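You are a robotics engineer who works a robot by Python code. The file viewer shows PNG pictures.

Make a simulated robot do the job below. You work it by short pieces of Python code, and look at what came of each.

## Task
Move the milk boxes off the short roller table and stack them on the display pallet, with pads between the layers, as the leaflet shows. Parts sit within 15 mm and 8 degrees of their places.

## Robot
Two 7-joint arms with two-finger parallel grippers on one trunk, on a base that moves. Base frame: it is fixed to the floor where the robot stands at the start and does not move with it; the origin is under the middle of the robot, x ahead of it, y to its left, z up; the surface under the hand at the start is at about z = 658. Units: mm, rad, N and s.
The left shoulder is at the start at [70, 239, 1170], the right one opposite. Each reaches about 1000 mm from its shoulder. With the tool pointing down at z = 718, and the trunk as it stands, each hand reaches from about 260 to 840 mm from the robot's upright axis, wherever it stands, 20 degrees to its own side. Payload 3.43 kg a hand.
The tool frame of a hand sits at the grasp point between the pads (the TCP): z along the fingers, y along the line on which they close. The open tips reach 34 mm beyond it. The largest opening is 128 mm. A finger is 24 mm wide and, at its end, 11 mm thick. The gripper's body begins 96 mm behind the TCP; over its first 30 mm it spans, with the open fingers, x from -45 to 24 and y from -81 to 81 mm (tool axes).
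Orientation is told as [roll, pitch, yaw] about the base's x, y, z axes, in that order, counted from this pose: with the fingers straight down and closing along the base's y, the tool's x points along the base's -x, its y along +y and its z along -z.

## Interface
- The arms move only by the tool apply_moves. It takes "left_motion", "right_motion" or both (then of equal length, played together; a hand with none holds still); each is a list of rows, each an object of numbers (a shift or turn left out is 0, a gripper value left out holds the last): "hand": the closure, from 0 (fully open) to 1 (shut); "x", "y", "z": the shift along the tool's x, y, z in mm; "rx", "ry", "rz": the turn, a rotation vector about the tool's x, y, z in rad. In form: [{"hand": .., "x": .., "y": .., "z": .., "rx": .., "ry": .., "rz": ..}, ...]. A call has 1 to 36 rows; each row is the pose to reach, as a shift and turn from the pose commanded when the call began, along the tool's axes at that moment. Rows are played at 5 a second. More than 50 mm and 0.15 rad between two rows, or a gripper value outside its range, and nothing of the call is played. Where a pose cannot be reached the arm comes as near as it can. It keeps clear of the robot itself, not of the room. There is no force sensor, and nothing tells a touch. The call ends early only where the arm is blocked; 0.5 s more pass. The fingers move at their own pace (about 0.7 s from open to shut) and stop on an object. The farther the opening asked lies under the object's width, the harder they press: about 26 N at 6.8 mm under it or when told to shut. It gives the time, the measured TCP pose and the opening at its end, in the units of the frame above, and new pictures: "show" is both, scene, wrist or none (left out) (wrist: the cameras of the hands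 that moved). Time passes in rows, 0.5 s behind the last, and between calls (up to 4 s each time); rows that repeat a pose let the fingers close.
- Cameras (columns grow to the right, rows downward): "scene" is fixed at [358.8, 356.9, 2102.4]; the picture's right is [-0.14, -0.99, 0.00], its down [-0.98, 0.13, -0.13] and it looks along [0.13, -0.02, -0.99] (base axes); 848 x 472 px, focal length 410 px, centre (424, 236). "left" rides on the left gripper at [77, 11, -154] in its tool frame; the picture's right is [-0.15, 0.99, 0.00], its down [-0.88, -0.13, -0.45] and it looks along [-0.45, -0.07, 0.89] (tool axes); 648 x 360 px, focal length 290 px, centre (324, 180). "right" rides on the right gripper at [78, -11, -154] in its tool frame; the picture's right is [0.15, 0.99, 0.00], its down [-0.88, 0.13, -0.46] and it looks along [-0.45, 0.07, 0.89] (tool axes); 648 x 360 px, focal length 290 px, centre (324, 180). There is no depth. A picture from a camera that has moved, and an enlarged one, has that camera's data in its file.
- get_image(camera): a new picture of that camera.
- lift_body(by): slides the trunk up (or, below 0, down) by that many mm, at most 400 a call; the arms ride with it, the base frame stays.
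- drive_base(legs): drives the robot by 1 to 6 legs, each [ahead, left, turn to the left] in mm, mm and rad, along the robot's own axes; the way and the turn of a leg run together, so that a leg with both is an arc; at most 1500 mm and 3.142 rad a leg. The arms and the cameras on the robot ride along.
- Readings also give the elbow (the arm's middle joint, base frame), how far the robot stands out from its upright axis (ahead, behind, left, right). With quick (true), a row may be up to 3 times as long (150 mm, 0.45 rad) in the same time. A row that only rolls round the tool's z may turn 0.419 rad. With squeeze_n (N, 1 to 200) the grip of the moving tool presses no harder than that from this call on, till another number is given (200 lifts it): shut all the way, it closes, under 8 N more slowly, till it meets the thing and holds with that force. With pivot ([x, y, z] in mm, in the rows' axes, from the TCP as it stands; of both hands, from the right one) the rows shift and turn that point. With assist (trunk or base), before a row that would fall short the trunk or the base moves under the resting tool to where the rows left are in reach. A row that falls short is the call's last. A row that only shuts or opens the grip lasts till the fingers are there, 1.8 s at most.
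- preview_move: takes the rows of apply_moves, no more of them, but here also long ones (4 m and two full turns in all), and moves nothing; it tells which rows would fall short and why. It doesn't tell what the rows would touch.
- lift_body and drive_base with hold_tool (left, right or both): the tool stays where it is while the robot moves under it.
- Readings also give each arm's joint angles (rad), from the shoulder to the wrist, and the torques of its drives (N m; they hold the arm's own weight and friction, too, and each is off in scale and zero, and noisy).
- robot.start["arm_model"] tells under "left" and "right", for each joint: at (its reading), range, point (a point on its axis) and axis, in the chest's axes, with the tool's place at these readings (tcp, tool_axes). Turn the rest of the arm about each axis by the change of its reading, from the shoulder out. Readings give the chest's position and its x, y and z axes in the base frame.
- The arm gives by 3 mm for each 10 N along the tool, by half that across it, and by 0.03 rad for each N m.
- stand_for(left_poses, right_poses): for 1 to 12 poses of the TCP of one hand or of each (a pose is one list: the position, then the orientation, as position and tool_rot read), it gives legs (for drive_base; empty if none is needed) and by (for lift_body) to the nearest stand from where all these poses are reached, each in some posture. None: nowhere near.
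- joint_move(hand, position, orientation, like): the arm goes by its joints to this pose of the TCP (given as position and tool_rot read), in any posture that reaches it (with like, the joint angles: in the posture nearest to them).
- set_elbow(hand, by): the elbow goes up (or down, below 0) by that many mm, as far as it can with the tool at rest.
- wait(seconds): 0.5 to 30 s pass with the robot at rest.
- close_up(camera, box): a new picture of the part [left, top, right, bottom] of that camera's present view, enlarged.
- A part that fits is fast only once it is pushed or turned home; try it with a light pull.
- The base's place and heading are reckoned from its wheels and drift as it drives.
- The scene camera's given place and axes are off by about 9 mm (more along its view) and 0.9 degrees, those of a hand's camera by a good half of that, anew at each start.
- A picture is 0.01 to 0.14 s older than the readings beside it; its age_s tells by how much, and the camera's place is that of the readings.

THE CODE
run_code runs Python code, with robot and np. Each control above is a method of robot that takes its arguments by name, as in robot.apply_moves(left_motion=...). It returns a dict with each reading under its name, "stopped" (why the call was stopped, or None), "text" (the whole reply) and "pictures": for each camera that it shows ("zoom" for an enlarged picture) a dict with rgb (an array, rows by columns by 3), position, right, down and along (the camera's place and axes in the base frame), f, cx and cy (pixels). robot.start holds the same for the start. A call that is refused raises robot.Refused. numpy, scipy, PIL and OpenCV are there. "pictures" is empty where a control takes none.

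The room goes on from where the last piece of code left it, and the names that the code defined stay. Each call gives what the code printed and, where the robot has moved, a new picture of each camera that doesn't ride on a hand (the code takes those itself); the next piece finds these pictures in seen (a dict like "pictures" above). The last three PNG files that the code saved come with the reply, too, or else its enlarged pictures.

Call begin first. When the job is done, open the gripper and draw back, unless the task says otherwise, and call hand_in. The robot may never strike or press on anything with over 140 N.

Request:
begin()

```text
The code runs in /workdir/runs/start0.
time_s: 0.0
left_position: [368.4, 552.6, 1043.9]
left_tool_rot: [-0.001, 0.002, -0.001]
left_opening: 127.9
left_joint angles: [-0.276, 1.445, 0.731, 2.107, 1.698, -2.019, 0.501]
left_joint torques: [7.59, 21.88, 7.78, -0.68, -0.08, -0.13, 0.18]
left_elbow: [85.4, 667.2, 1132.7]
right_position: [681.5, 62.7, 1072.8]
right_tool_rot: [-0.001, 0.003, 0.0]
right_opening: 127.8
right_joint angles: [1.735, 0.019, -1.442, 1.079, -1.487, 1.763, -2.063]
right_joint torques: [28.85, -0.39, 8.67, -1.44, 0.07, -0.07, -0.03]
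right_elbow: [491.0, -212.6, 1246.4]
trunk travel left (down, up): [-650.0, 290.0]
robot x, y, heading: [-0.6, -0.8, -0.0]
stands out: [734.0, 299.0, 744.0, 300.0]
chest position: [4.5, 3.2, 1169.1]
chest axes: [[1.0, 0.0, -0.0035], [0.0, 1.0, -0.0024], [0.0035, 0.0024, 1.0]]
at 0 s; pictures: scene
```

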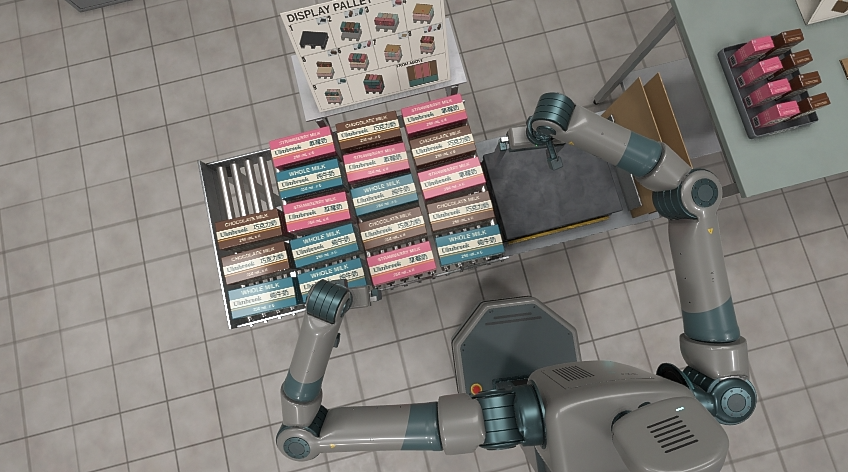

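```python
import numpy as np
from PIL import Image
print(robot.start.keys())
r=robot.close_up(camera="scene",box=[270,0,470,120])
print(r['text'])
r=robot.close_up(camera="scene",box=[190,80,520,340])
r=robot.close_up(camera="scene",box=[460,50,740,280])
```

```text
dict_keys(['stopped', 'text', 'time_s', 'left_position', 'left_tool_rot', 'left_opening', 'left_joint angles', 'left_joint torques', 'left_elbow', 'right_position', 'right_tool_rot', 'right_opening', 'right_joint angles', 'right_joint torques', 'right_elbow', 'trunk travel left (down, up)', 'robot x, y, heading', 'stands out', 'chest position', 'chest axes', 'pictures', 'arm_model'])
3.93 times; it has an f, cx and cy of its own
at 0 s; pictures: 002_zoom.png, 003_zoom.png, 004_zoom.png
```

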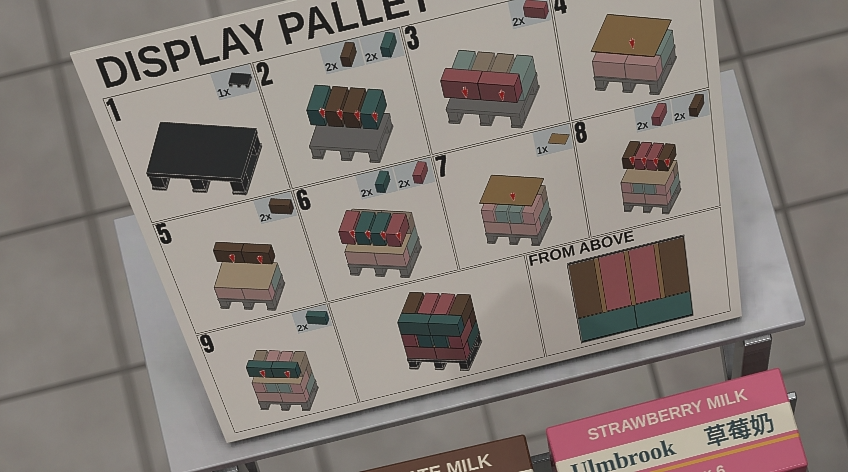

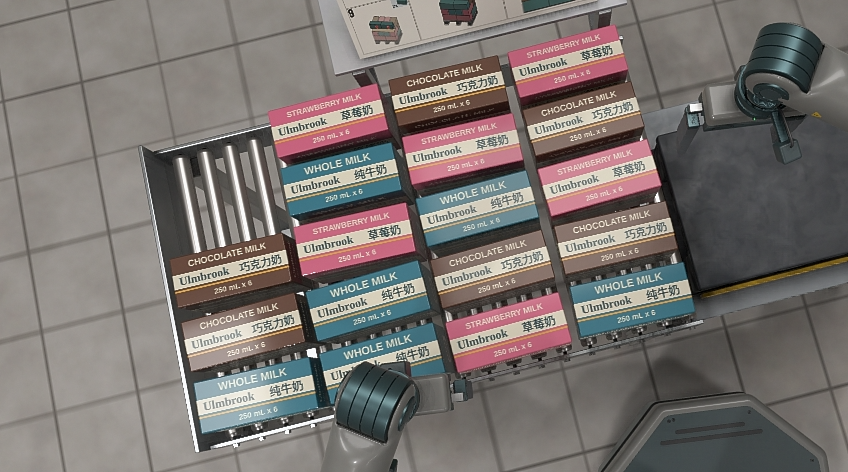

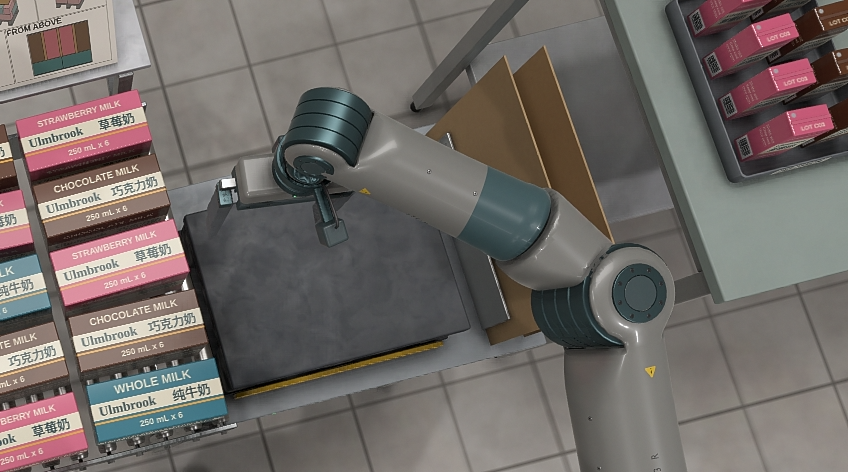

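```python
r=robot.close_up(camera="scene",box=[290,0,400,62])
r=robot.close_up(camera="scene",box=[360,0,460,56])
r=robot.close_up(camera="scene",box=[300,45,410,112])
```

```text
at 0 s; pictures: 005_zoom.png, 006_zoom.png, 007_zoom.png
```

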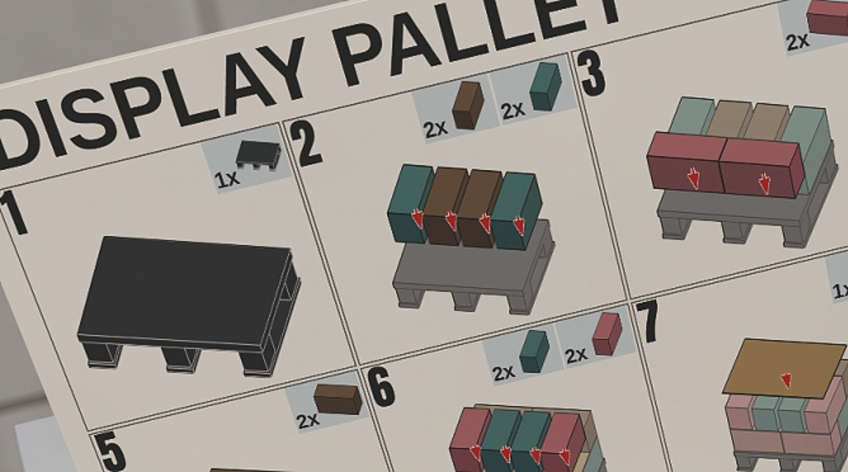

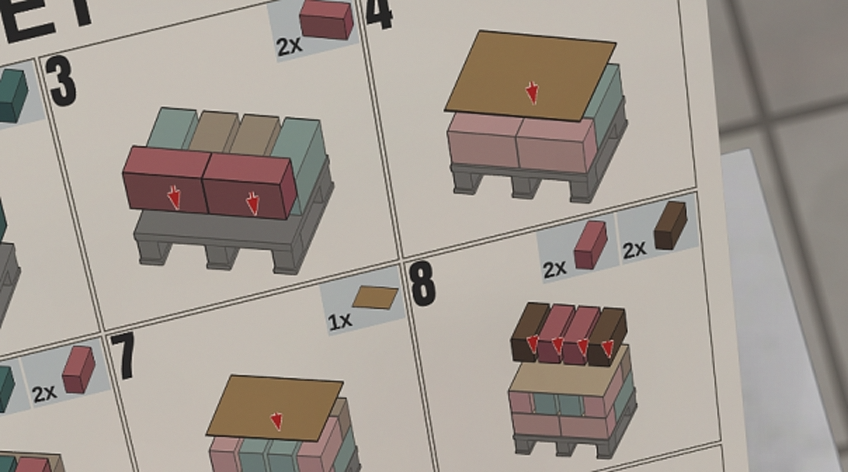

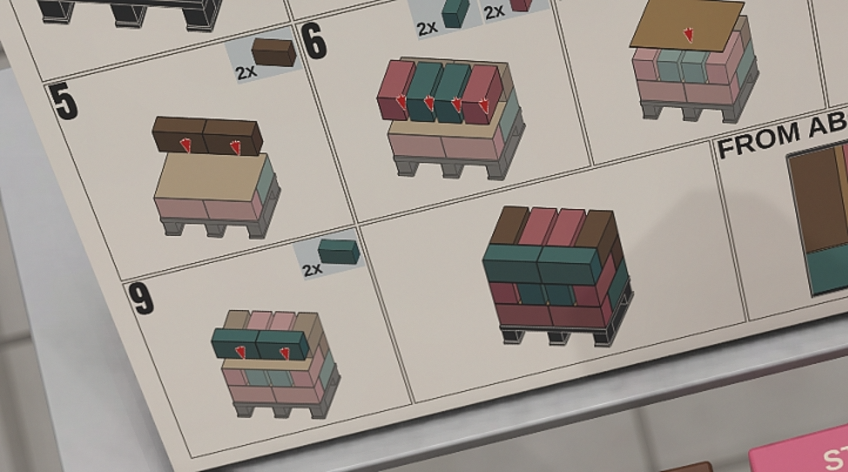

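```python
r=robot.close_up(camera="scene",box=[355,35,455,100])
import pprint
pprint.pprint(robot.start['arm_model'])
p=robot.start['pictures']['scene']
print({k:v for k,v in p.items() if k!='rgb'})
for c in ['left','right']:
    r=robot.get_image(camera=c)
    p=r['pictures'][c]
    print({k:v for k,v in p.items() if k!='rgb'})
    Image.fromarray(p['rgb']).save(f'{c}.png')
```

```text
{'left': {'at': [-0.27611,
                 1.44426,
                 0.73077,
                 2.10714,
                 1.69873,
                 -2.01935,
                 0.50178],
          'axis': [[0.0, -1.0, -0.0024],
                   [0.9631, 0.0006, -0.2693],
                   [0.034, -0.9923, 0.1192],
                   [0.4439, -0.0918, -0.8914],
                   [-0.7871, 0.4355, -0.4368],
                   [-0.4815, -0.8764, -0.0063],
                   [-0.0061, -0.0038, 1.0]],
          'point': [[65.9, 160.5, 1.0],
                    [65.9, 236.7, 1.2],
                    [61.5, 364.2, -14.2],
                    [80.6, 664.5, -35.6],
                    [179.3, 646.8, 15.4],
                    [359.5, 547.1, 115.4],
                    [359.8, 547.3, 60.4]],
          'range': [[-1.15192, 2.96706],
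                    [-0.40143, 2.56563],
                    [-2.56563, 2.56563],
                    [0.03491, 2.51327],
                    [-2.86234, 2.86234],
                    [-2.00713, 2.00713],
                    [-3.00197, 3.00197]],
          'slides': [False, False, False, False, False, False, False],
          'tcp': [360.9, 548.0, -120.6],
          'tool_axes': [[-1.0, 0.0006, -0.0061],
                        [0.0006, 1.0, 0.0038],
                        [0.0061, 0.0038, -1.0]]},
 'right': {'at': [1.73573,
                  0.01868,
                  -1.44182,
                  1.07792,
                  -1.48754,
                  1.76191,
                  -2.06315],
           'axis': [[0.0, -1.0, -0.0024],
                    [0.1676, 0.0023, -0.9858],
                    [0.9857, -0.0191, 0.1675],
                    [-0.1686, -0.1309, 0.9769],
                    [0.4634, 0.8642, 0.1958],
                    [-0.8809, 0.4732, -0.0035],
                    [0.0059, 0.0036, -1.0]],
           'point': [[65.9, -166.1, 0.2],
                     [65.9, -242.2, 0.0],
                     [192.6, -244.7, 21.6],
                     [488.1, -218.1, 76.1],
                     [566.4, -140.8, 100.0],
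                     [672.5, 57.0, 144.8],
                     [672.8, 57.2, 89.8]],
           'range': [[-1.15192, 2.96706],
                     [-0.40143, 2.56563],
                     [-2.56563, 2.56563],
                     [0.03491, 2.51327],
                     [-2.86234, 2.86234],
                     [-2.00713, 2.00713],
                     [-3.00197, 3.00197]],
           'slides': [False, False, False, False, False, False, False],
           'tcp': [673.9, 57.8, -91.2],
           'tool_axes': [[-1.0, 0.0005, -0.0059],
                         [0.0005, 1.0, 0.0036],
                         [0.0059, 0.0036, -1.0]]}}
{'position': array([ 358.8,  356.9, 2102.4]), 'right': array([-0.1357, -0.9907,  0.    ]), 'down': array([-0.9819,  0.1345, -0.1336]), 'along': array([ 0.1324, -0.0181, -0.991 ]), 'f': 410.1, 'cx': 424.0, 'cy': 236.0, 'age_s': 0.026}
{'position': array([ 292.5,  565.1, 1196.7]), 'right': array([ 0.1462,  0.9892, -0.0024]), 'down': array([ 0.8814, -0.1291,  0.4546]), 'along': array([ 0.4493, -0.0686, -0.8908]), 'f': 289.9, 'cx': 324.0, 'cy': 180.0, 'age_s': 0.045}
{'position': array([ 603.5,   51.9, 1227. ]), 'right': array([-1.458e-01,  9.893e-01, -4.000e-04]), 'down': array([0.8811, 0.13  , 0.4548]), 'along': array([ 0.45  ,  0.0659, -0.8906]), 'f': 289.9, 'cx': 324.0, 'cy': 180.0, 'age_s': 0.033}
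at 0 s; pictures: left.png, right.png
```

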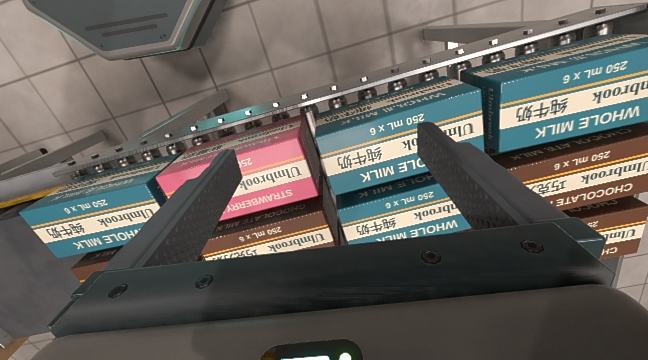

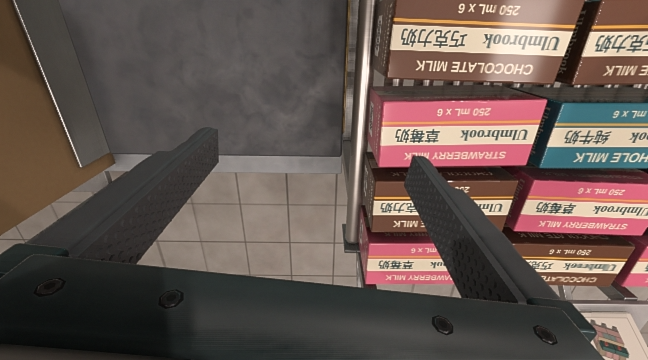

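```python
r=robot.close_up(camera="scene",box=[390,45,460,95])
r=robot.close_up(camera="scene",box=[345,55,415,105])
r=robot.close_up(camera="scene",box=[580,60,720,240])
```

```text
at 0 s; pictures: 011_zoom.png, 012_zoom.png, 013_zoom.png
```

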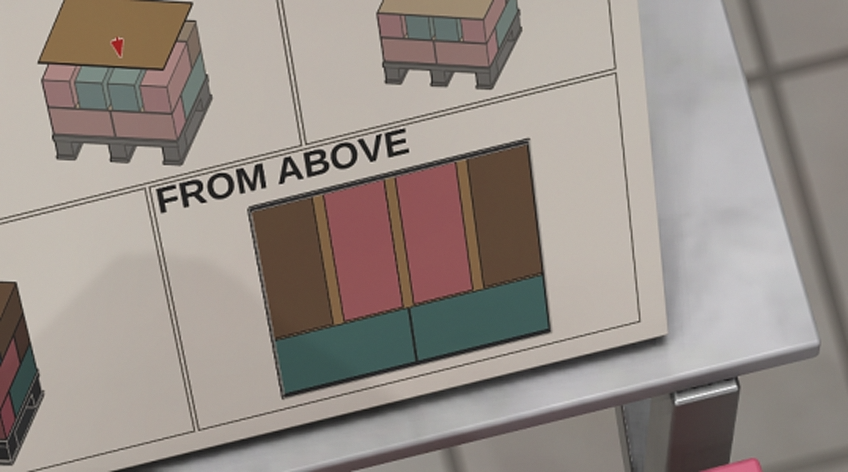

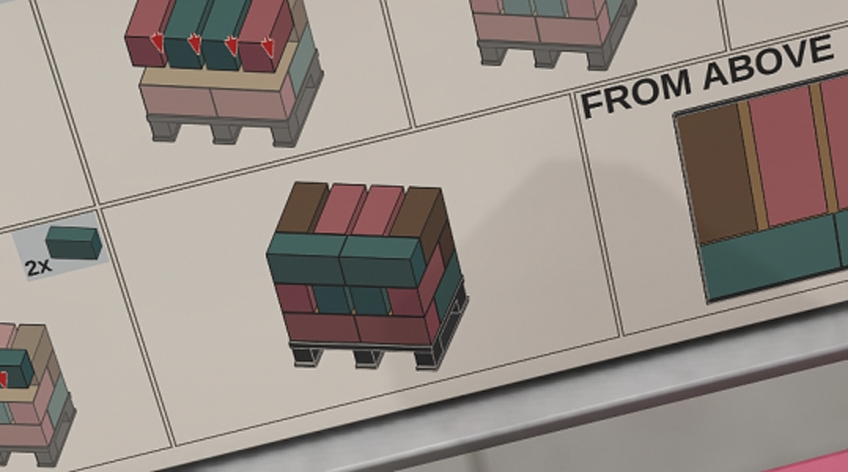

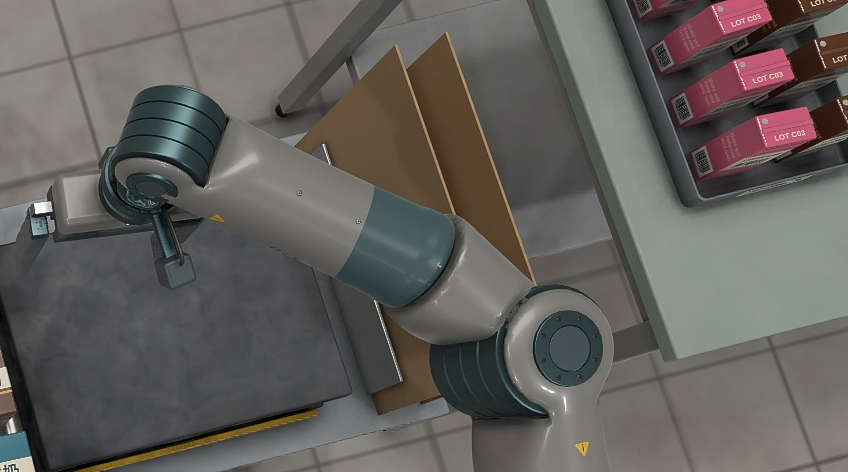

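```python
import time, cv2
from scipy.spatial.transform import Rotation as Rot, Slerp
np.set_printoptions(precision=1,suppress=True,linewidth=150)
R0=np.diag([-1.,1,-1])
def rpy2R(rpy): return Rot.from_euler('xyz',rpy).as_matrix()@R0
def R2rpy(R): return Rot.from_matrix(R@R0.T).as_euler('xyz')
def ray(p,u,v):
    d=np.array(p['along'])+np.array(p['right'])*(u-p['cx'])/p['f']+np.array(p['down'])*(v-p['cy'])/p['f']
    return np.array(p['position'],float),d/np.linalg.norm(d)
def atz(p,u,v,z):
    o,d=ray(p,u,v); return o+d*(z-o[2])/d[2]
def proj(p,X):
    d=np.array(X,float)-np.array(p['position'])
    z=d@np.array(p['along'])
    return np.stack([p['cx']+p['f']*(d@np.array(p['right']))/z,p['cy']+p['f']*(d@np.array(p['down']))/z],-1)
def tri(obs):
    A=np.zeros((3,3));b=np.zeros(3)
    for p,u,v in obs:
        o,d=ray(p,u,v);M=np.eye(3)-np.outer(d,d);A+=M;b+=M@o
    X=np.linalg.solve(A,b)
    return X,[np.round(proj(p,X)-np.array([u,v]),1) for p,u,v in obs]
S0=robot.start['pictures']['scene']
PL=robot.get_image(camera='left')['pictures']['left']
PR=robot.get_image(camera='right')['pictures']['right']
def z2s(box,u,v,w=848,h=472):
    pass
Z=robot.close_up(camera="scene",box=[400,130,560,280])['pictures']['zoom']
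print(Z['f'],Z['cx'],Z['cy'])
Image.fromarray(cv2.resize(PR['rgb'],None,fx=2,fy=2,interpolation=cv2.INTER_CUBIC)).save('a.png')
Image.fromarray(Z['rgb']).save('b.png')
```

```text
1290.5 247.8 333.5
at 0 s; pictures: a.png, b.png
```

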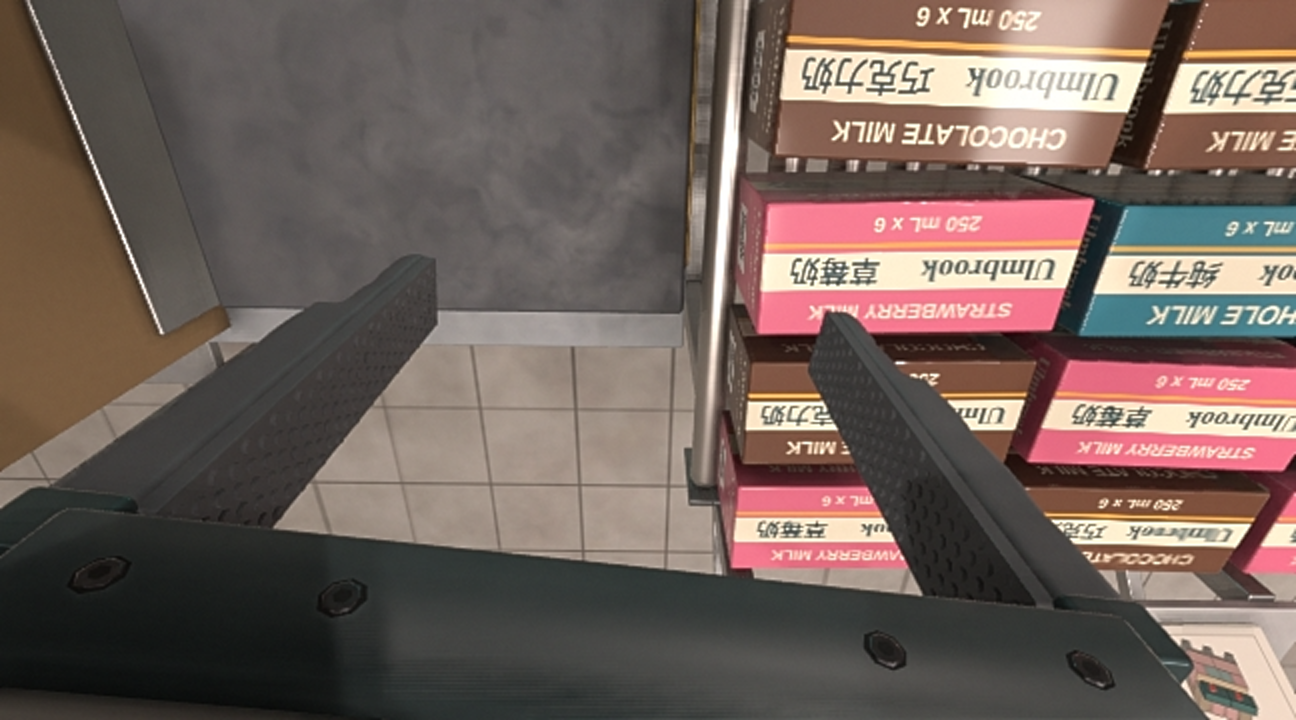

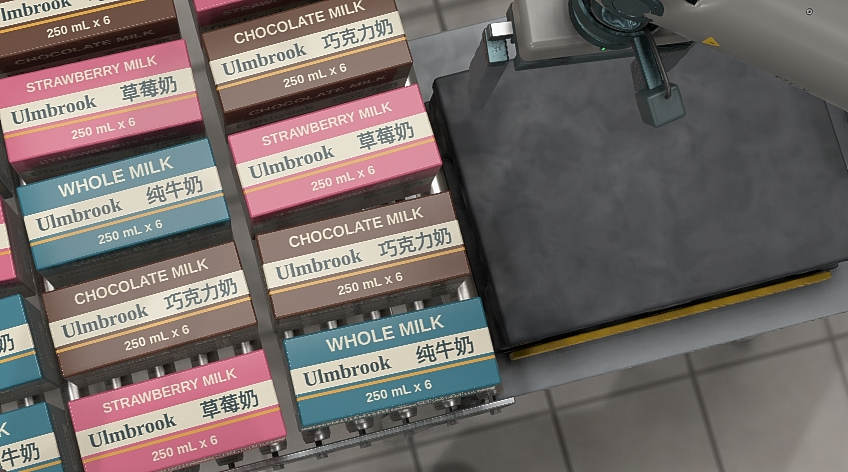

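```python
pts=[((417,84),(758,333)),((442,166),(763,198)),((250,218),(1092,198)),((228,136),(1056,330)),((433,78),(683,312))]
for a,b in pts:
    print(tri([(Z,*a),(PR,b[0]/2,b[1]/2)]))
for z in (658,):
    for uv in [(483,155),(506,241),(614,213)]:
        print(atz(S0,*uv,z))
```

```text
(array([738.4, 140.2, 902. ]), [array([ 0.1, -1.1]), array([ 0.3, -0.7])])
(array([659.7, 126.8, 887.4]), [array([-0.7, -2.2]), array([ 0. , -1.9])])
(array([633.7, 317.4, 883.3]), [array([-0.3, -1. ]), array([ 0.1, -0.8])])
(array([713.6, 327.6, 893.2]), [array([-0. , -0.1]), array([-0., -0.])])
(array([773.3, 104.7, 800. ]), [array([-0.1,  0.3]), array([-0.1,  0.3])])
[818.2  76.6 658. ]
[494.6  44.7 658. ]
[ 541.8 -354.8  658. ]
at 0 s; pictures: none, as the robot has not moved
```

```python
ST={}
def upd(r):
    for k,v in r.items():
        if k not in('pictures','text'): ST[k]=v
    if r.get('stopped'): print('STOPPED:',r['stopped'])
    return r
upd(robot.start)
def pose(h): return np.array(ST[h+'_position'],float),rpy2R(ST[h+'_tool_rot'])
def Rdown(yaw,pitch=0,roll=0): return rpy2R([roll,pitch,yaw])
def mkrows(h,wps,step=45,astep=0.13,start=None):
    p0,Ra=pose(h) if start is None else start
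    rows=[];pc,Rc=p0,Ra
    for w in wps:
        p=np.array(w[0],float);R=Rc if (len(w)<2 or w[1] is None) else w[1]
        st=w[2] if len(w)>2 and w[2] else step
        rv=Rot.from_matrix(Rc.T@R).as_rotvec()
        n=max(1,int(np.ceil(max(np.linalg.norm(p-pc)/st,np.linalg.norm(rv)/astep))))
        for i in range(1,n+1):
            t=i/n;pi=pc+(p-pc)*t;Ri=Rc@Rot.from_rotvec(rv*t).as_matrix()
            rows.append((pi,Ri))
        pc,Rc=p,R
    return rows
def rel(rows,p0,Ra,hand=None):
    out=[]
    for pi,Ri in rows:
        d=Ra.T@(pi-p0);w=Rot.from_matrix(Ra.T@Ri).as_rotvec()
        o=dict(x=float(d[0]),y=float(d[1]),z=float(d[2]),rx=float(w[0]),ry=float(w[1]),rz=float(w[2]))
        if hand is not None:o['hand']=float(hand)
        out.append(o)
    return out
def go(h,wps,step=45,astep=0.13,hand=None,quiet=False,**kw):
    rows=mkrows(h,wps,step,astep);p0,Ra=pose(h)
    ok=True
    while rows:
        # keep each call's total turn under pi
        ch=[]
        for r_ in rows[:36]:
            if Rot.from_matrix(Ra.T@r_[1]).magnitude()>2.9: break
            ch.append(r_)
        rows=rows[len(ch):]
        r=upd(robot.apply_moves(**{h+'_motion':rel(ch,p0,Ra,hand)},**kw))
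        p0,Ra=ch[-1]
        if r['stopped']: ok=False;print(r['text'][:600]);break
    p,R=pose(h)
    if not quiet: print(h,'at',p,'rpy',np.round(np.degrees(R2rpy(R)),1),'err',p-p0,'open',ST[h+'_opening'])
    return ok
def snap(c):
    r=robot.get_image(camera=c);p=r['pictures'][c]
    if c!='scene': p['tcp']=pose(c);p['cam']=c
    return p
def zoom(c,box):
    p=robot.close_up(camera=c,box=[int(b) for b in box])['pictures']['zoom']
    if c!='scene': p['tcp']=pose(c);p['cam']=c
    return p
def save(p,n,s=1,flip=False):
    a=p['rgb'] if isinstance(p,dict) else p
    if s!=1:a=cv2.resize(a,None,fx=s,fy=s,interpolation=cv2.INTER_CUBIC)
    if flip:a=a[::-1,::-1]
    Image.fromarray(np.ascontiguousarray(a)).save(n)
go('right',[([560,-130,1150],Rdown(0))])
V1=snap('right');save(V1,'a.png',2)
go('right',[([450,-330,1200],Rdown(-0.6))])
V2=snap('right');save(V2,'b.png',2)
print(ST)
```

```text
right at [ 559.3 -128.2 1151. ] rpy [-0.1  0.   0. ] err [-0.7  1.8  1. ] open 127.8
right at [ 448.  -334.4 1200.9] rpy [  0.1   0.1 -34.3] err [-2.  -4.4  0.9] open 127.8
{'stopped': None, 'time_s': 4.5, 'left_position': [368.6, 552.3, 1043.7], 'left_tool_rot': [-0.001, 0.003, -0.001], 'left_opening': 127.9, 'left_joint angles': [-0.279, 1.443, 0.726, 2.1, 1.695, -2.014, 0.494], 'left_joint torques': [7.55, 23.37, 6.85, -1.11, -0.09, 0.0, 0.19], 'left_elbow': [84.6, 668.7, 1134.6], 'right_position': [448.0, -334.4, 1200.9], 'right_tool_rot': [0.002, 0.001, -0.598], 'right_opening': 127.8, 'right_joint angles': [2.189, 1.044, -1.567, 2.014, -1.04, 1.904, -1.48], 'right_joint torques': [15.88, -11.11, 6.99, -4.94, 0.13, 0.09, 0.1], 'right_elbow': [267.8, -595.0, 1313.5], 'trunk travel left (down, up)': [-650.0, 290.0], 'robot x, y, heading': [-0.6, -0.8, -0.0], 'stands out': [505.0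, 299.0, 742.0, 665.0], 'chest position': [2.0, 0.7, 1170.4], 'chest axes': [[1.0, 0.0002, -0.0025], [-0.0002, 1.0, -0.0006], [0.0025, 0.0006, 1.0]], 'arm_model': {'left': {'at': [-0.27611, 1.44426, 0.73077, 2.10714, 1.69873, -2.01935, 0.50178], 'range': [[-1.15192, 2.96706], [-0.40143, 2.56563], [-2.56563, 2.56563], [0.03491, 2.51327], [-2.86234, 2.86234], [-2.00713, 2.00713], [-3.00197, 3.00197]], 'point': [[65.9, 160.5, 1.0], [65.9, 236.7, 1.2], [61.5, 364.2, -14.2], [80.6, 664.5, -35.6], [179.3, 646.8, 15.4], [359.5, 547.1, 115.4], [359.8, 547.3, 60.4]], 'axis': [[0.0, -1.0, -0.0024], [0.9631, 0.0006, -0.2693], [0.034, -0.9923, 0.1192], [0.4439, -0.0918, -0.8914], [-0.7871, 0.4355, -0.4368], [-0.4815, -0.8764, -0.0063], [-0.0061, -0.0038, 1.0]], 'slides': [False, False, False, False, False, False, False], 'tcp': [360.9, 548.0, -120.6], 'tool_axes': [[-1.0, 0.0006, -0.0061], [0.0006, 1.0, 0.0038], [0.0061, 0.0038, -1.0]]}, 'right': {'at': [1.73573, 0.01868, -1.44182, 1.07792, -1.48754, 1.76191, -2.06315], 'range': [[-1.15192, 2.96706], [-0.40143, 2.56563], [-2.56563, 2.56563], [0.03491, 2.51327], [-2.86234, 2.86234], [-2.00713, 2.00713], [-3.00197, 3.00197]], 'point': [[65.9, -166.1, 0.2], [65.9, -242.2, 0.0], [192.6, -244.7, 21.6], [488.1, -218.1, 76.1], [566.4, -140.8, 100.0], [672.5, 57.0, 144.8], [672.8, 57.2, 89.8]], 'axis': [[0.0, -1.0, -0.0024], [0.1676, 0.0023, -0.9858], [0.9857, -0.0191, 0.1675], [-0.1686, -0.1309, 0.9769], [0.4634, 0.8642, 0.1958], [-0.8809, 0.4732, -0.0035], [0.0059, 0.0036, -1.0]], 'slides': [False, False, False, False, False, False, False], 'tcp': [673.9, 57.8, -91.2], 'tool_axes': [[-1.0, 0.0005, -0.0059], [0.0005, 1.0, 0.0036], [0.0059, 0.0036, -1.0]]}}, "right joints allow a turn about the tool's z of": [4.712, -1.571]}
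at 4 s; pictures: scene, a.png, b.png
```

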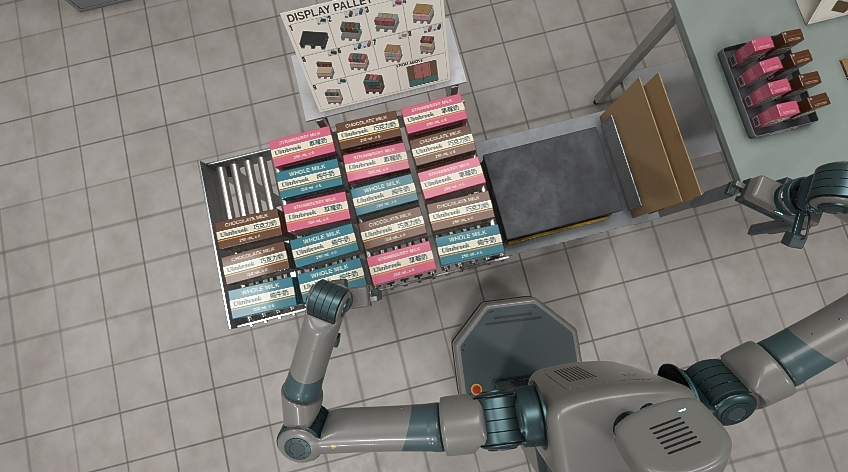

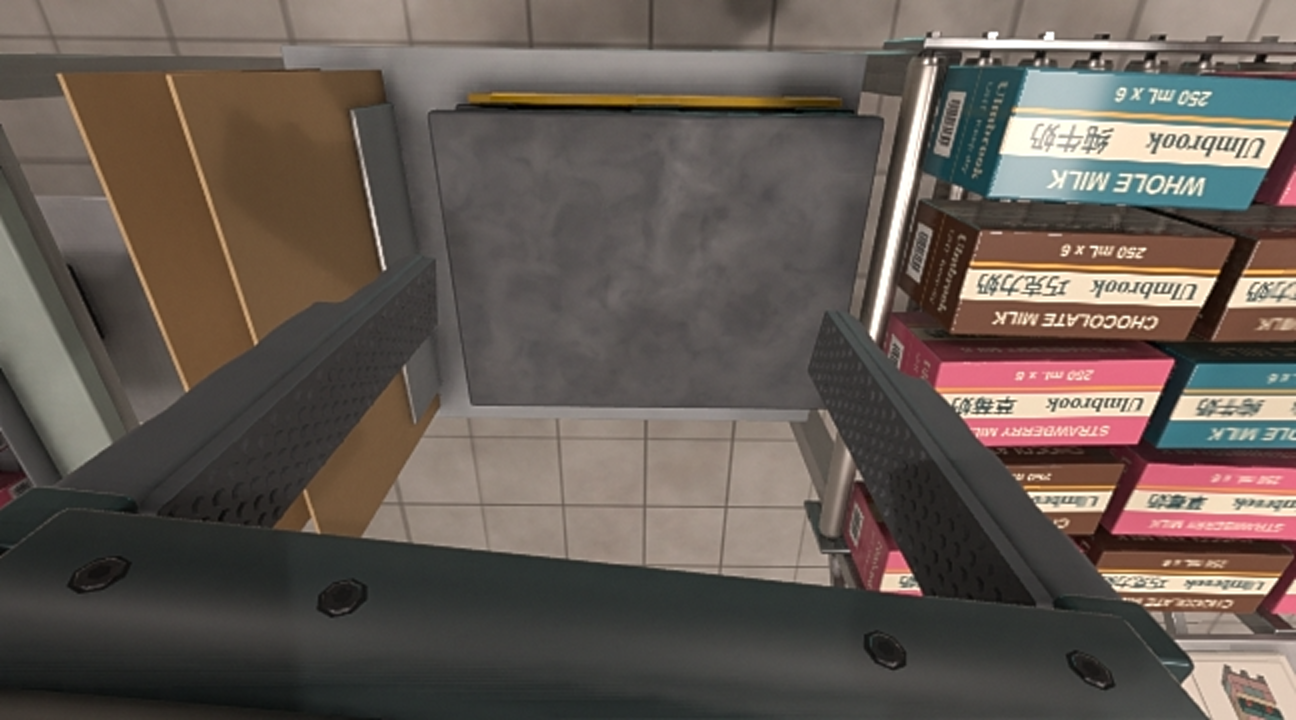

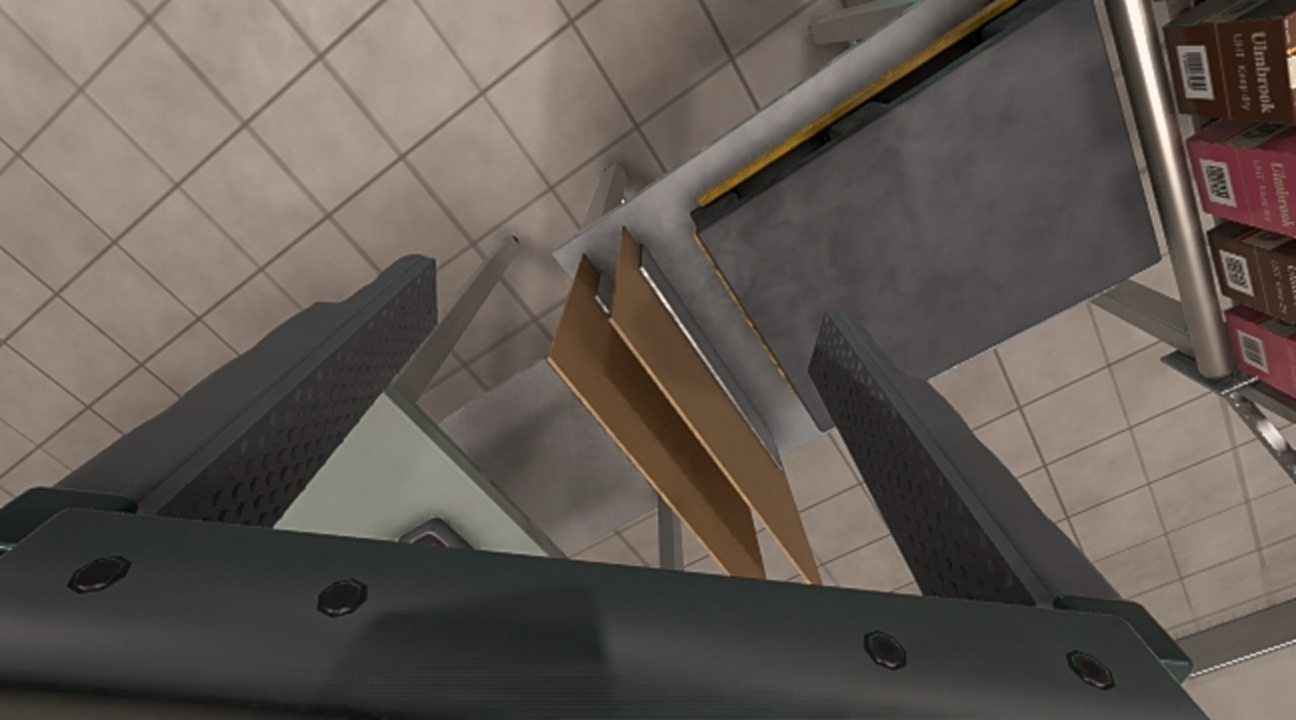

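```python
S1=snap('scene')
RV=[V1,V2,PR]
PR['tcp']=(np.array(robot.start['right_position']),rpy2R(robot.start['right_tool_rot']));PR['cam']='right'
for p,yaw in [([600,-330,1200],1.2),([650,-100,1130],1.57),([600,100,1130],1.0),([520,130,1150],0.1),([620,20,1150],-0.8)]:
    ok=go('right',[(p,Rdown(yaw))])
    RV.append(snap('right'))
    if not ok:break
def mosaic(ps,n,cols=2):
    ims=[p['rgb'] if isinstance(p,dict) else p for p in ps]
    while len(ims)%cols: ims.append(np.zeros_like(ims[0]))
    save(np.vstack([np.hstack(ims[i:i+cols]) for i in range(0,len(ims),cols)]),n)
mosaic(RV[3:],'a.png')
```

```text
right at [ 563.7 -328.8 1198.3] rpy [-0.1 -0.3 44. ] err [-36.3   1.2  -1.7] open 127.8
right at [ 566.6 -322.  1196. ] rpy [-0.3 -0.3 45. ] err [ -83.4 -222.    66. ] open 127.8
right at [ 600.   104.9 1133.4] rpy [ 0.1  0.2 57.1] err [0.  4.9 3.4] open 127.8
right at [ 519.9  125.9 1148.6] rpy [ 0.  -0.1  5.6] err [-0.1 -4.1 -1.4] open 127.8
right at [ 620.6   19.3 1152.2] rpy [ -0.2   0.1 -45.8] err [ 0.6 -0.7  2.2] open 127.8
at 15 s; pictures: scene, a.png
```

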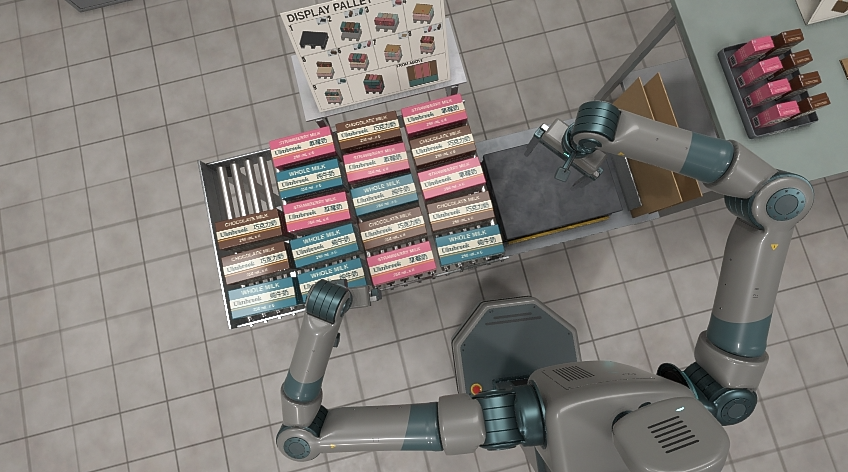

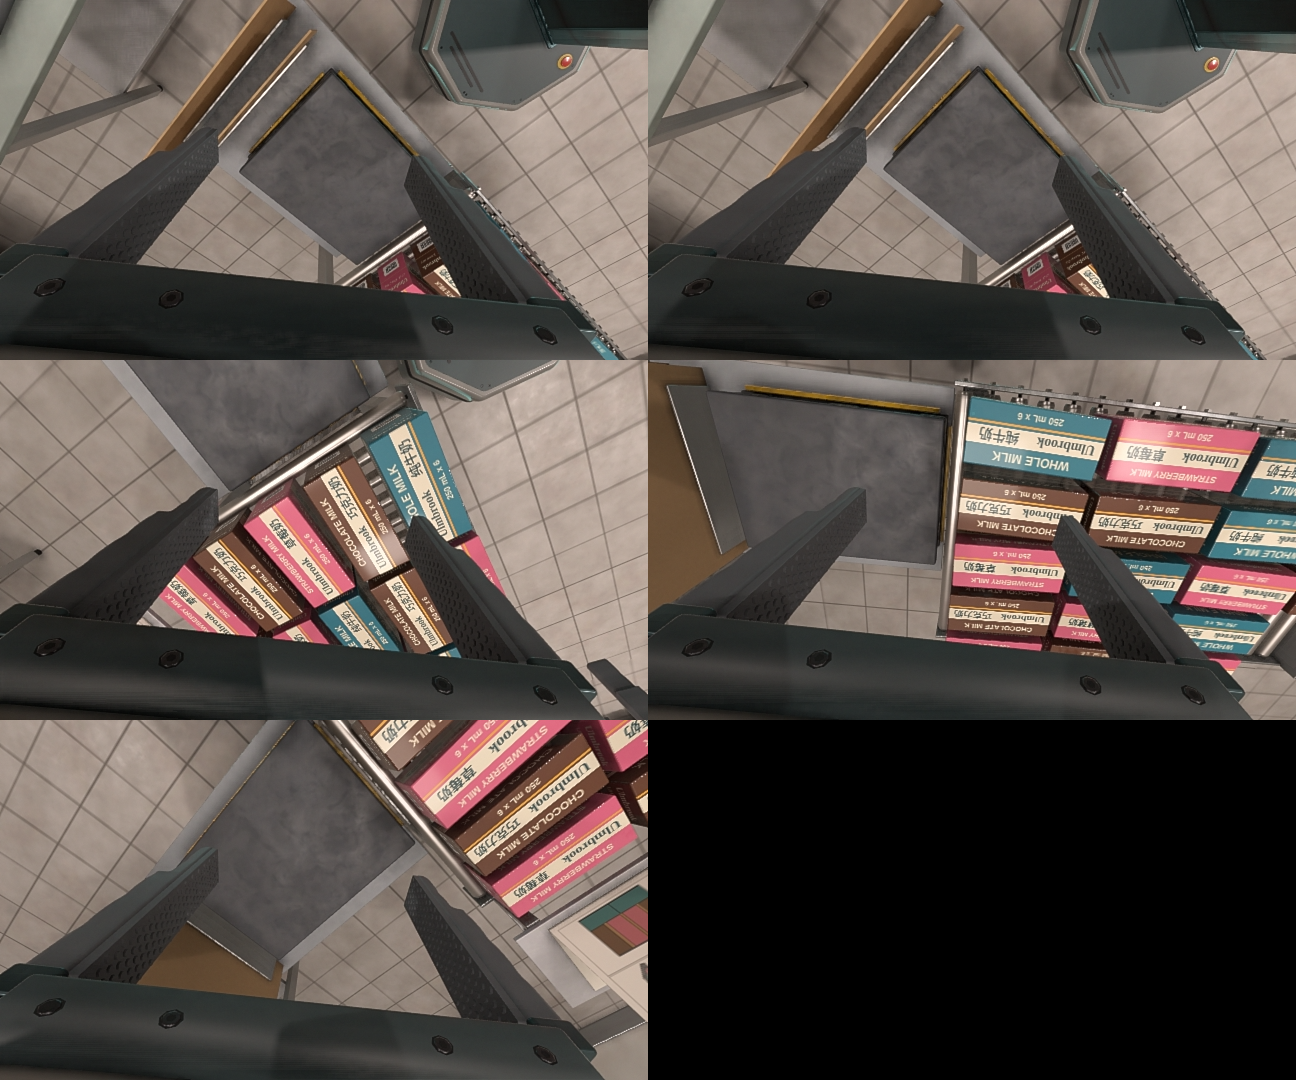

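```python
def go(h,wps,step=45,astep=0.13,hand=None,quiet=False,tol=15,**kw):
    rows=mkrows(h,wps,step,astep);p0,Ra=pose(h)
    ok=True
    while rows:
        ch=[]
        for r_ in rows[:36]:
            if Rot.from_matrix(Ra.T@r_[1]).magnitude()>2.9: break
            ch.append(r_)
        rows=rows[len(ch):]
        r=upd(robot.apply_moves(**{h+'_motion':rel(ch,p0,Ra,hand)},**kw))
        p0,Ra=ch[-1]
        p,R=pose(h)
        if r['stopped'] or np.linalg.norm(p-p0)>tol or Rot.from_matrix(R.T@Ra).magnitude()>0.08:
            ok=False;print('NOT OK:',[l for l in r['text'].split('\n') if not l.startswith(('left_','right_','chest','trunk','stands','robot x','time'))]);break
    p,R=pose(h)
    if not quiet or not ok: print(h,'at',p,'rpy',np.round(np.degrees(R2rpy(R)),1),'err',p-p0,'open',ST[h+'_opening'])
    return ok
go('right',[([430,-330,1180],Rdown(-0.3))])
LV=[PL];PL['tcp']=(np.array(robot.start['left_position']),rpy2R(robot.start['left_tool_rot']));PL['cam']='left'
for p,yaw in [([480,650,1080],0.1),([600,560,1080],0.8),([620,420,1080],1.57),([650,300,1080],0.1),([560,400,1080],-0.8),([600,200,1080],-1.5),([520,0,1100],0.0)]:
    ok=go('left',[(p,Rdown(yaw))])
    LV.append(snap('left'));print(ST['left_joint angles'])
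mosaic(LV,'a.png')
```

```text
right at [ 430.4 -332.2 1178.2] rpy [  0.3  -0.2 -16.8] err [ 0.4 -2.2 -1.8] open 127.8
left at [ 475.3  649.5 1076.2] rpy [-0.1 -0.1  5.8] err [-4.7 -0.5 -3.8] open 127.9
[-0.417, 1.782, 0.578, 1.569, 1.766, -1.716, 0.216]
left at [ 605.4  557.8 1083.4] rpy [ 0.  -0.1 45.7] err [ 5.4 -2.2  3.4] open 127.9
[-0.737, 2.171, 0.62, 1.37, 2.037, -1.463, 0.956]
left at [ 619.9  421.7 1080.3] rpy [ 0.1  0.  90.2] err [-0.1  1.7  0.3] open 127.9
[-0.721, 2.368, 0.572, 1.559, 2.164, -1.3, 1.977]
left at [ 646.4  300.4 1082.1] rpy [ 0.2 -0.1  5.5] err [-3.6  0.4  2.1] open 127.9
[-0.915, 2.478, 0.894, 1.555, 2.082, -1.372, 0.761]
left at [ 562.3  401.1 1079.3] rpy [ -0.1  -0.3 -46. ] err [ 2.3  1.1 -0.7] open 127.9
[-0.834, 2.152, 0.934, 1.792, 1.941, -1.494, -0.14]
left at [ 600.2  194.5 1082.2] rpy [ -0.1   0.3 -85.8] err [ 0.2 -5.5  2.2] open 127.9
[-1.0, 2.538, 1.127, 1.735, 2.012, -1.417, -0.504]
NOT OK: ['left hand out of reach, approached as far as the arm can: row 4 (row 4: joint 1, 2 at its end (1 is at the shoulder); short by 18.0 mm and 0.122 rad)', "left joints allow a turn about the tool's z of: [2.967, -2.967]"]
left at [ 578.4  148.5 1083.1] rpy [ -0.1  -0.1 -64.1] err [ 58.4 148.5 -16.9] open 127.9
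[-1.152, 2.557, 1.391, 1.792, 1.922, -1.548, 0.052]
at 32 s; pictures: scene, a.png
```

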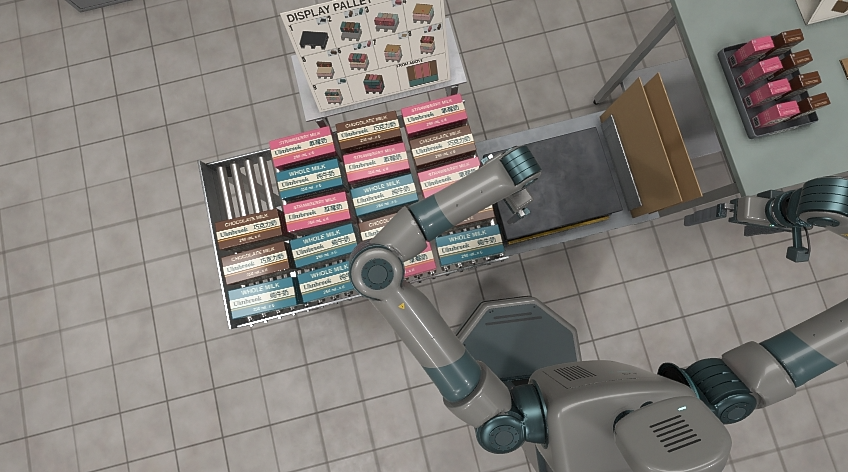

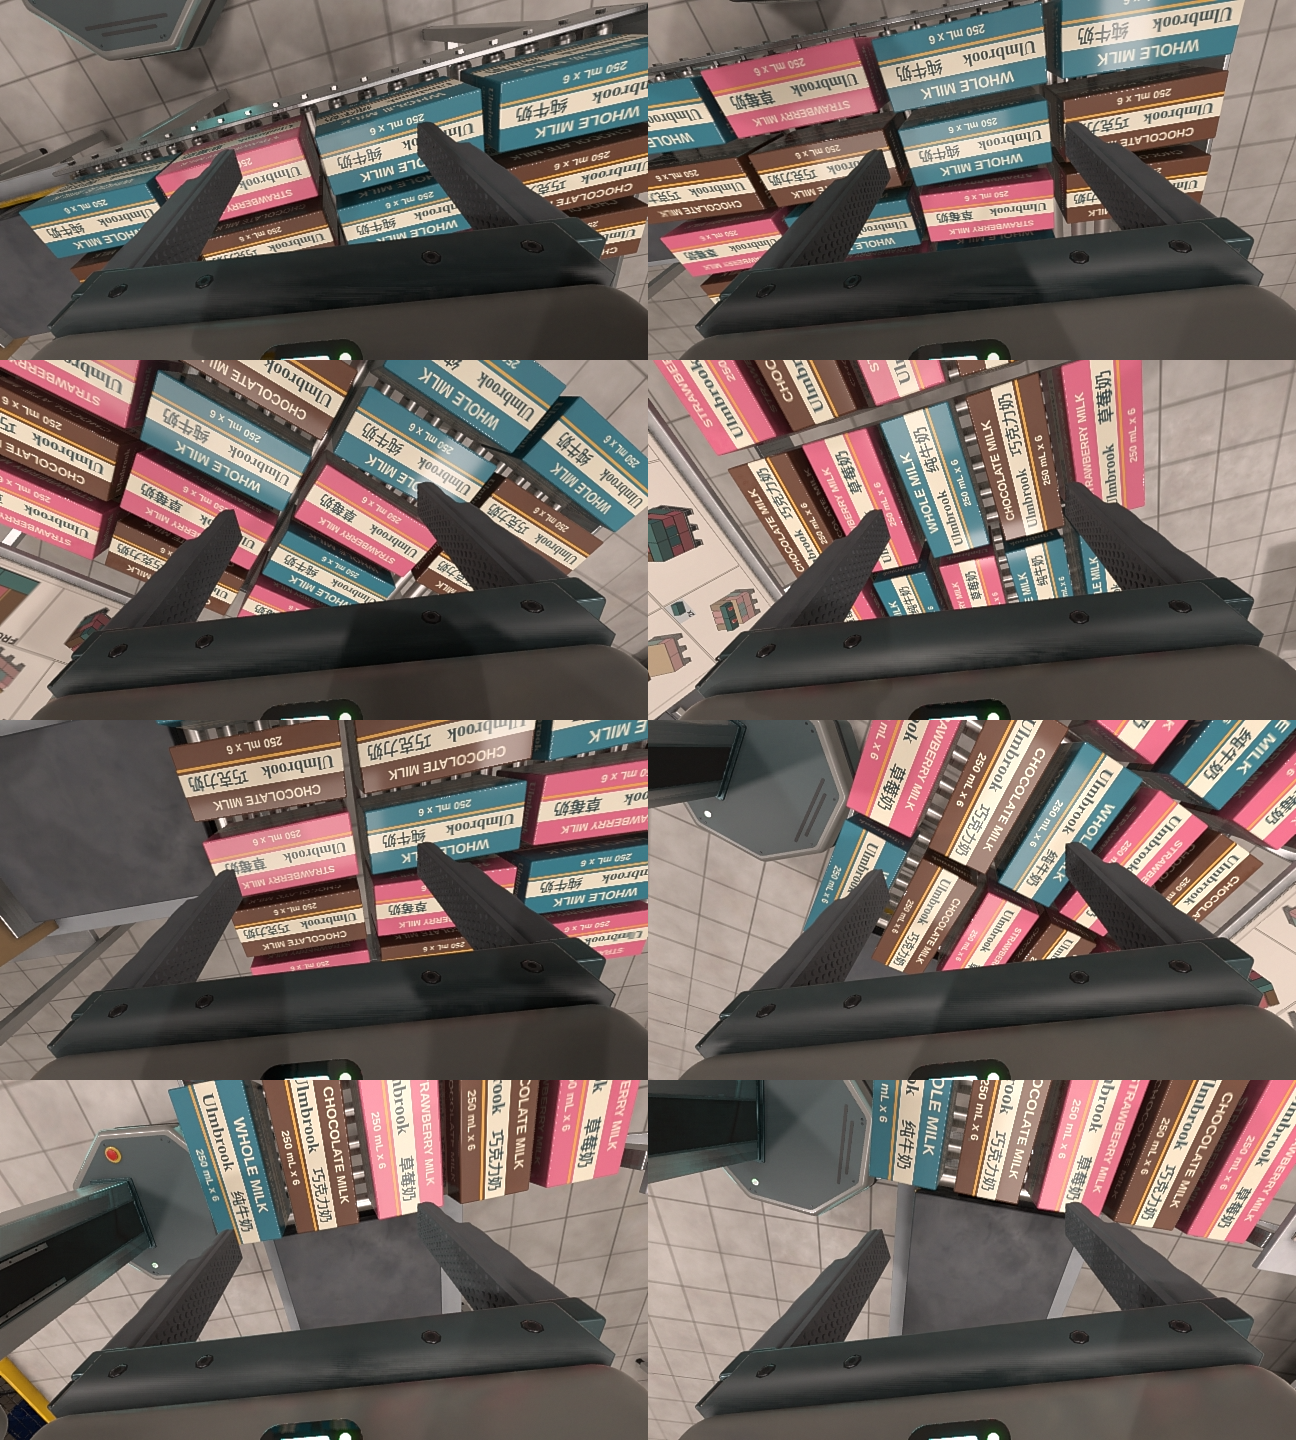

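```python
def rectify(p,z,x0,x1,y0,y1,res=1.0,ang=0,org=(0,0)):
    # picture: up = +x, left = +y (in a frame turned by ang about org)
    xs=np.arange(x1,x0,-res);ys=np.arange(y1,y0,-res)
    X,Y=np.meshgrid(xs,ys,indexing='ij')
    c,s=np.cos(ang),np.sin(ang)
    P=np.stack([org[0]+c*X-s*Y,org[1]+s*X+c*Y,np.full_like(X,z)],-1)
    uv=proj(p,P.reshape(-1,3)).reshape(X.shape+(2,)).astype(np.float32)-0.5
    front=((P-np.array(p['position']))@np.array(p['along']))>30
    uv[~front]=-100
    im=cv2.remap(p['rgb'],uv[...,0],uv[...,1],cv2.INTER_CUBIC)
    H,W=p['rgb'].shape[:2]
    m=(uv[...,0]>0)&(uv[...,0]<W-1)&(uv[...,1]>0)&(uv[...,1]<H-1)
    return im,m
ZS=None
ims=[rectify(p,890,380,1020,80,960,2)[0] for p in [S1]+LV[1:7]+[RV[5],RV[6]]]
mosaic(ims,'a.png',3)
```

```text
at 32 s; pictures: a.png
```

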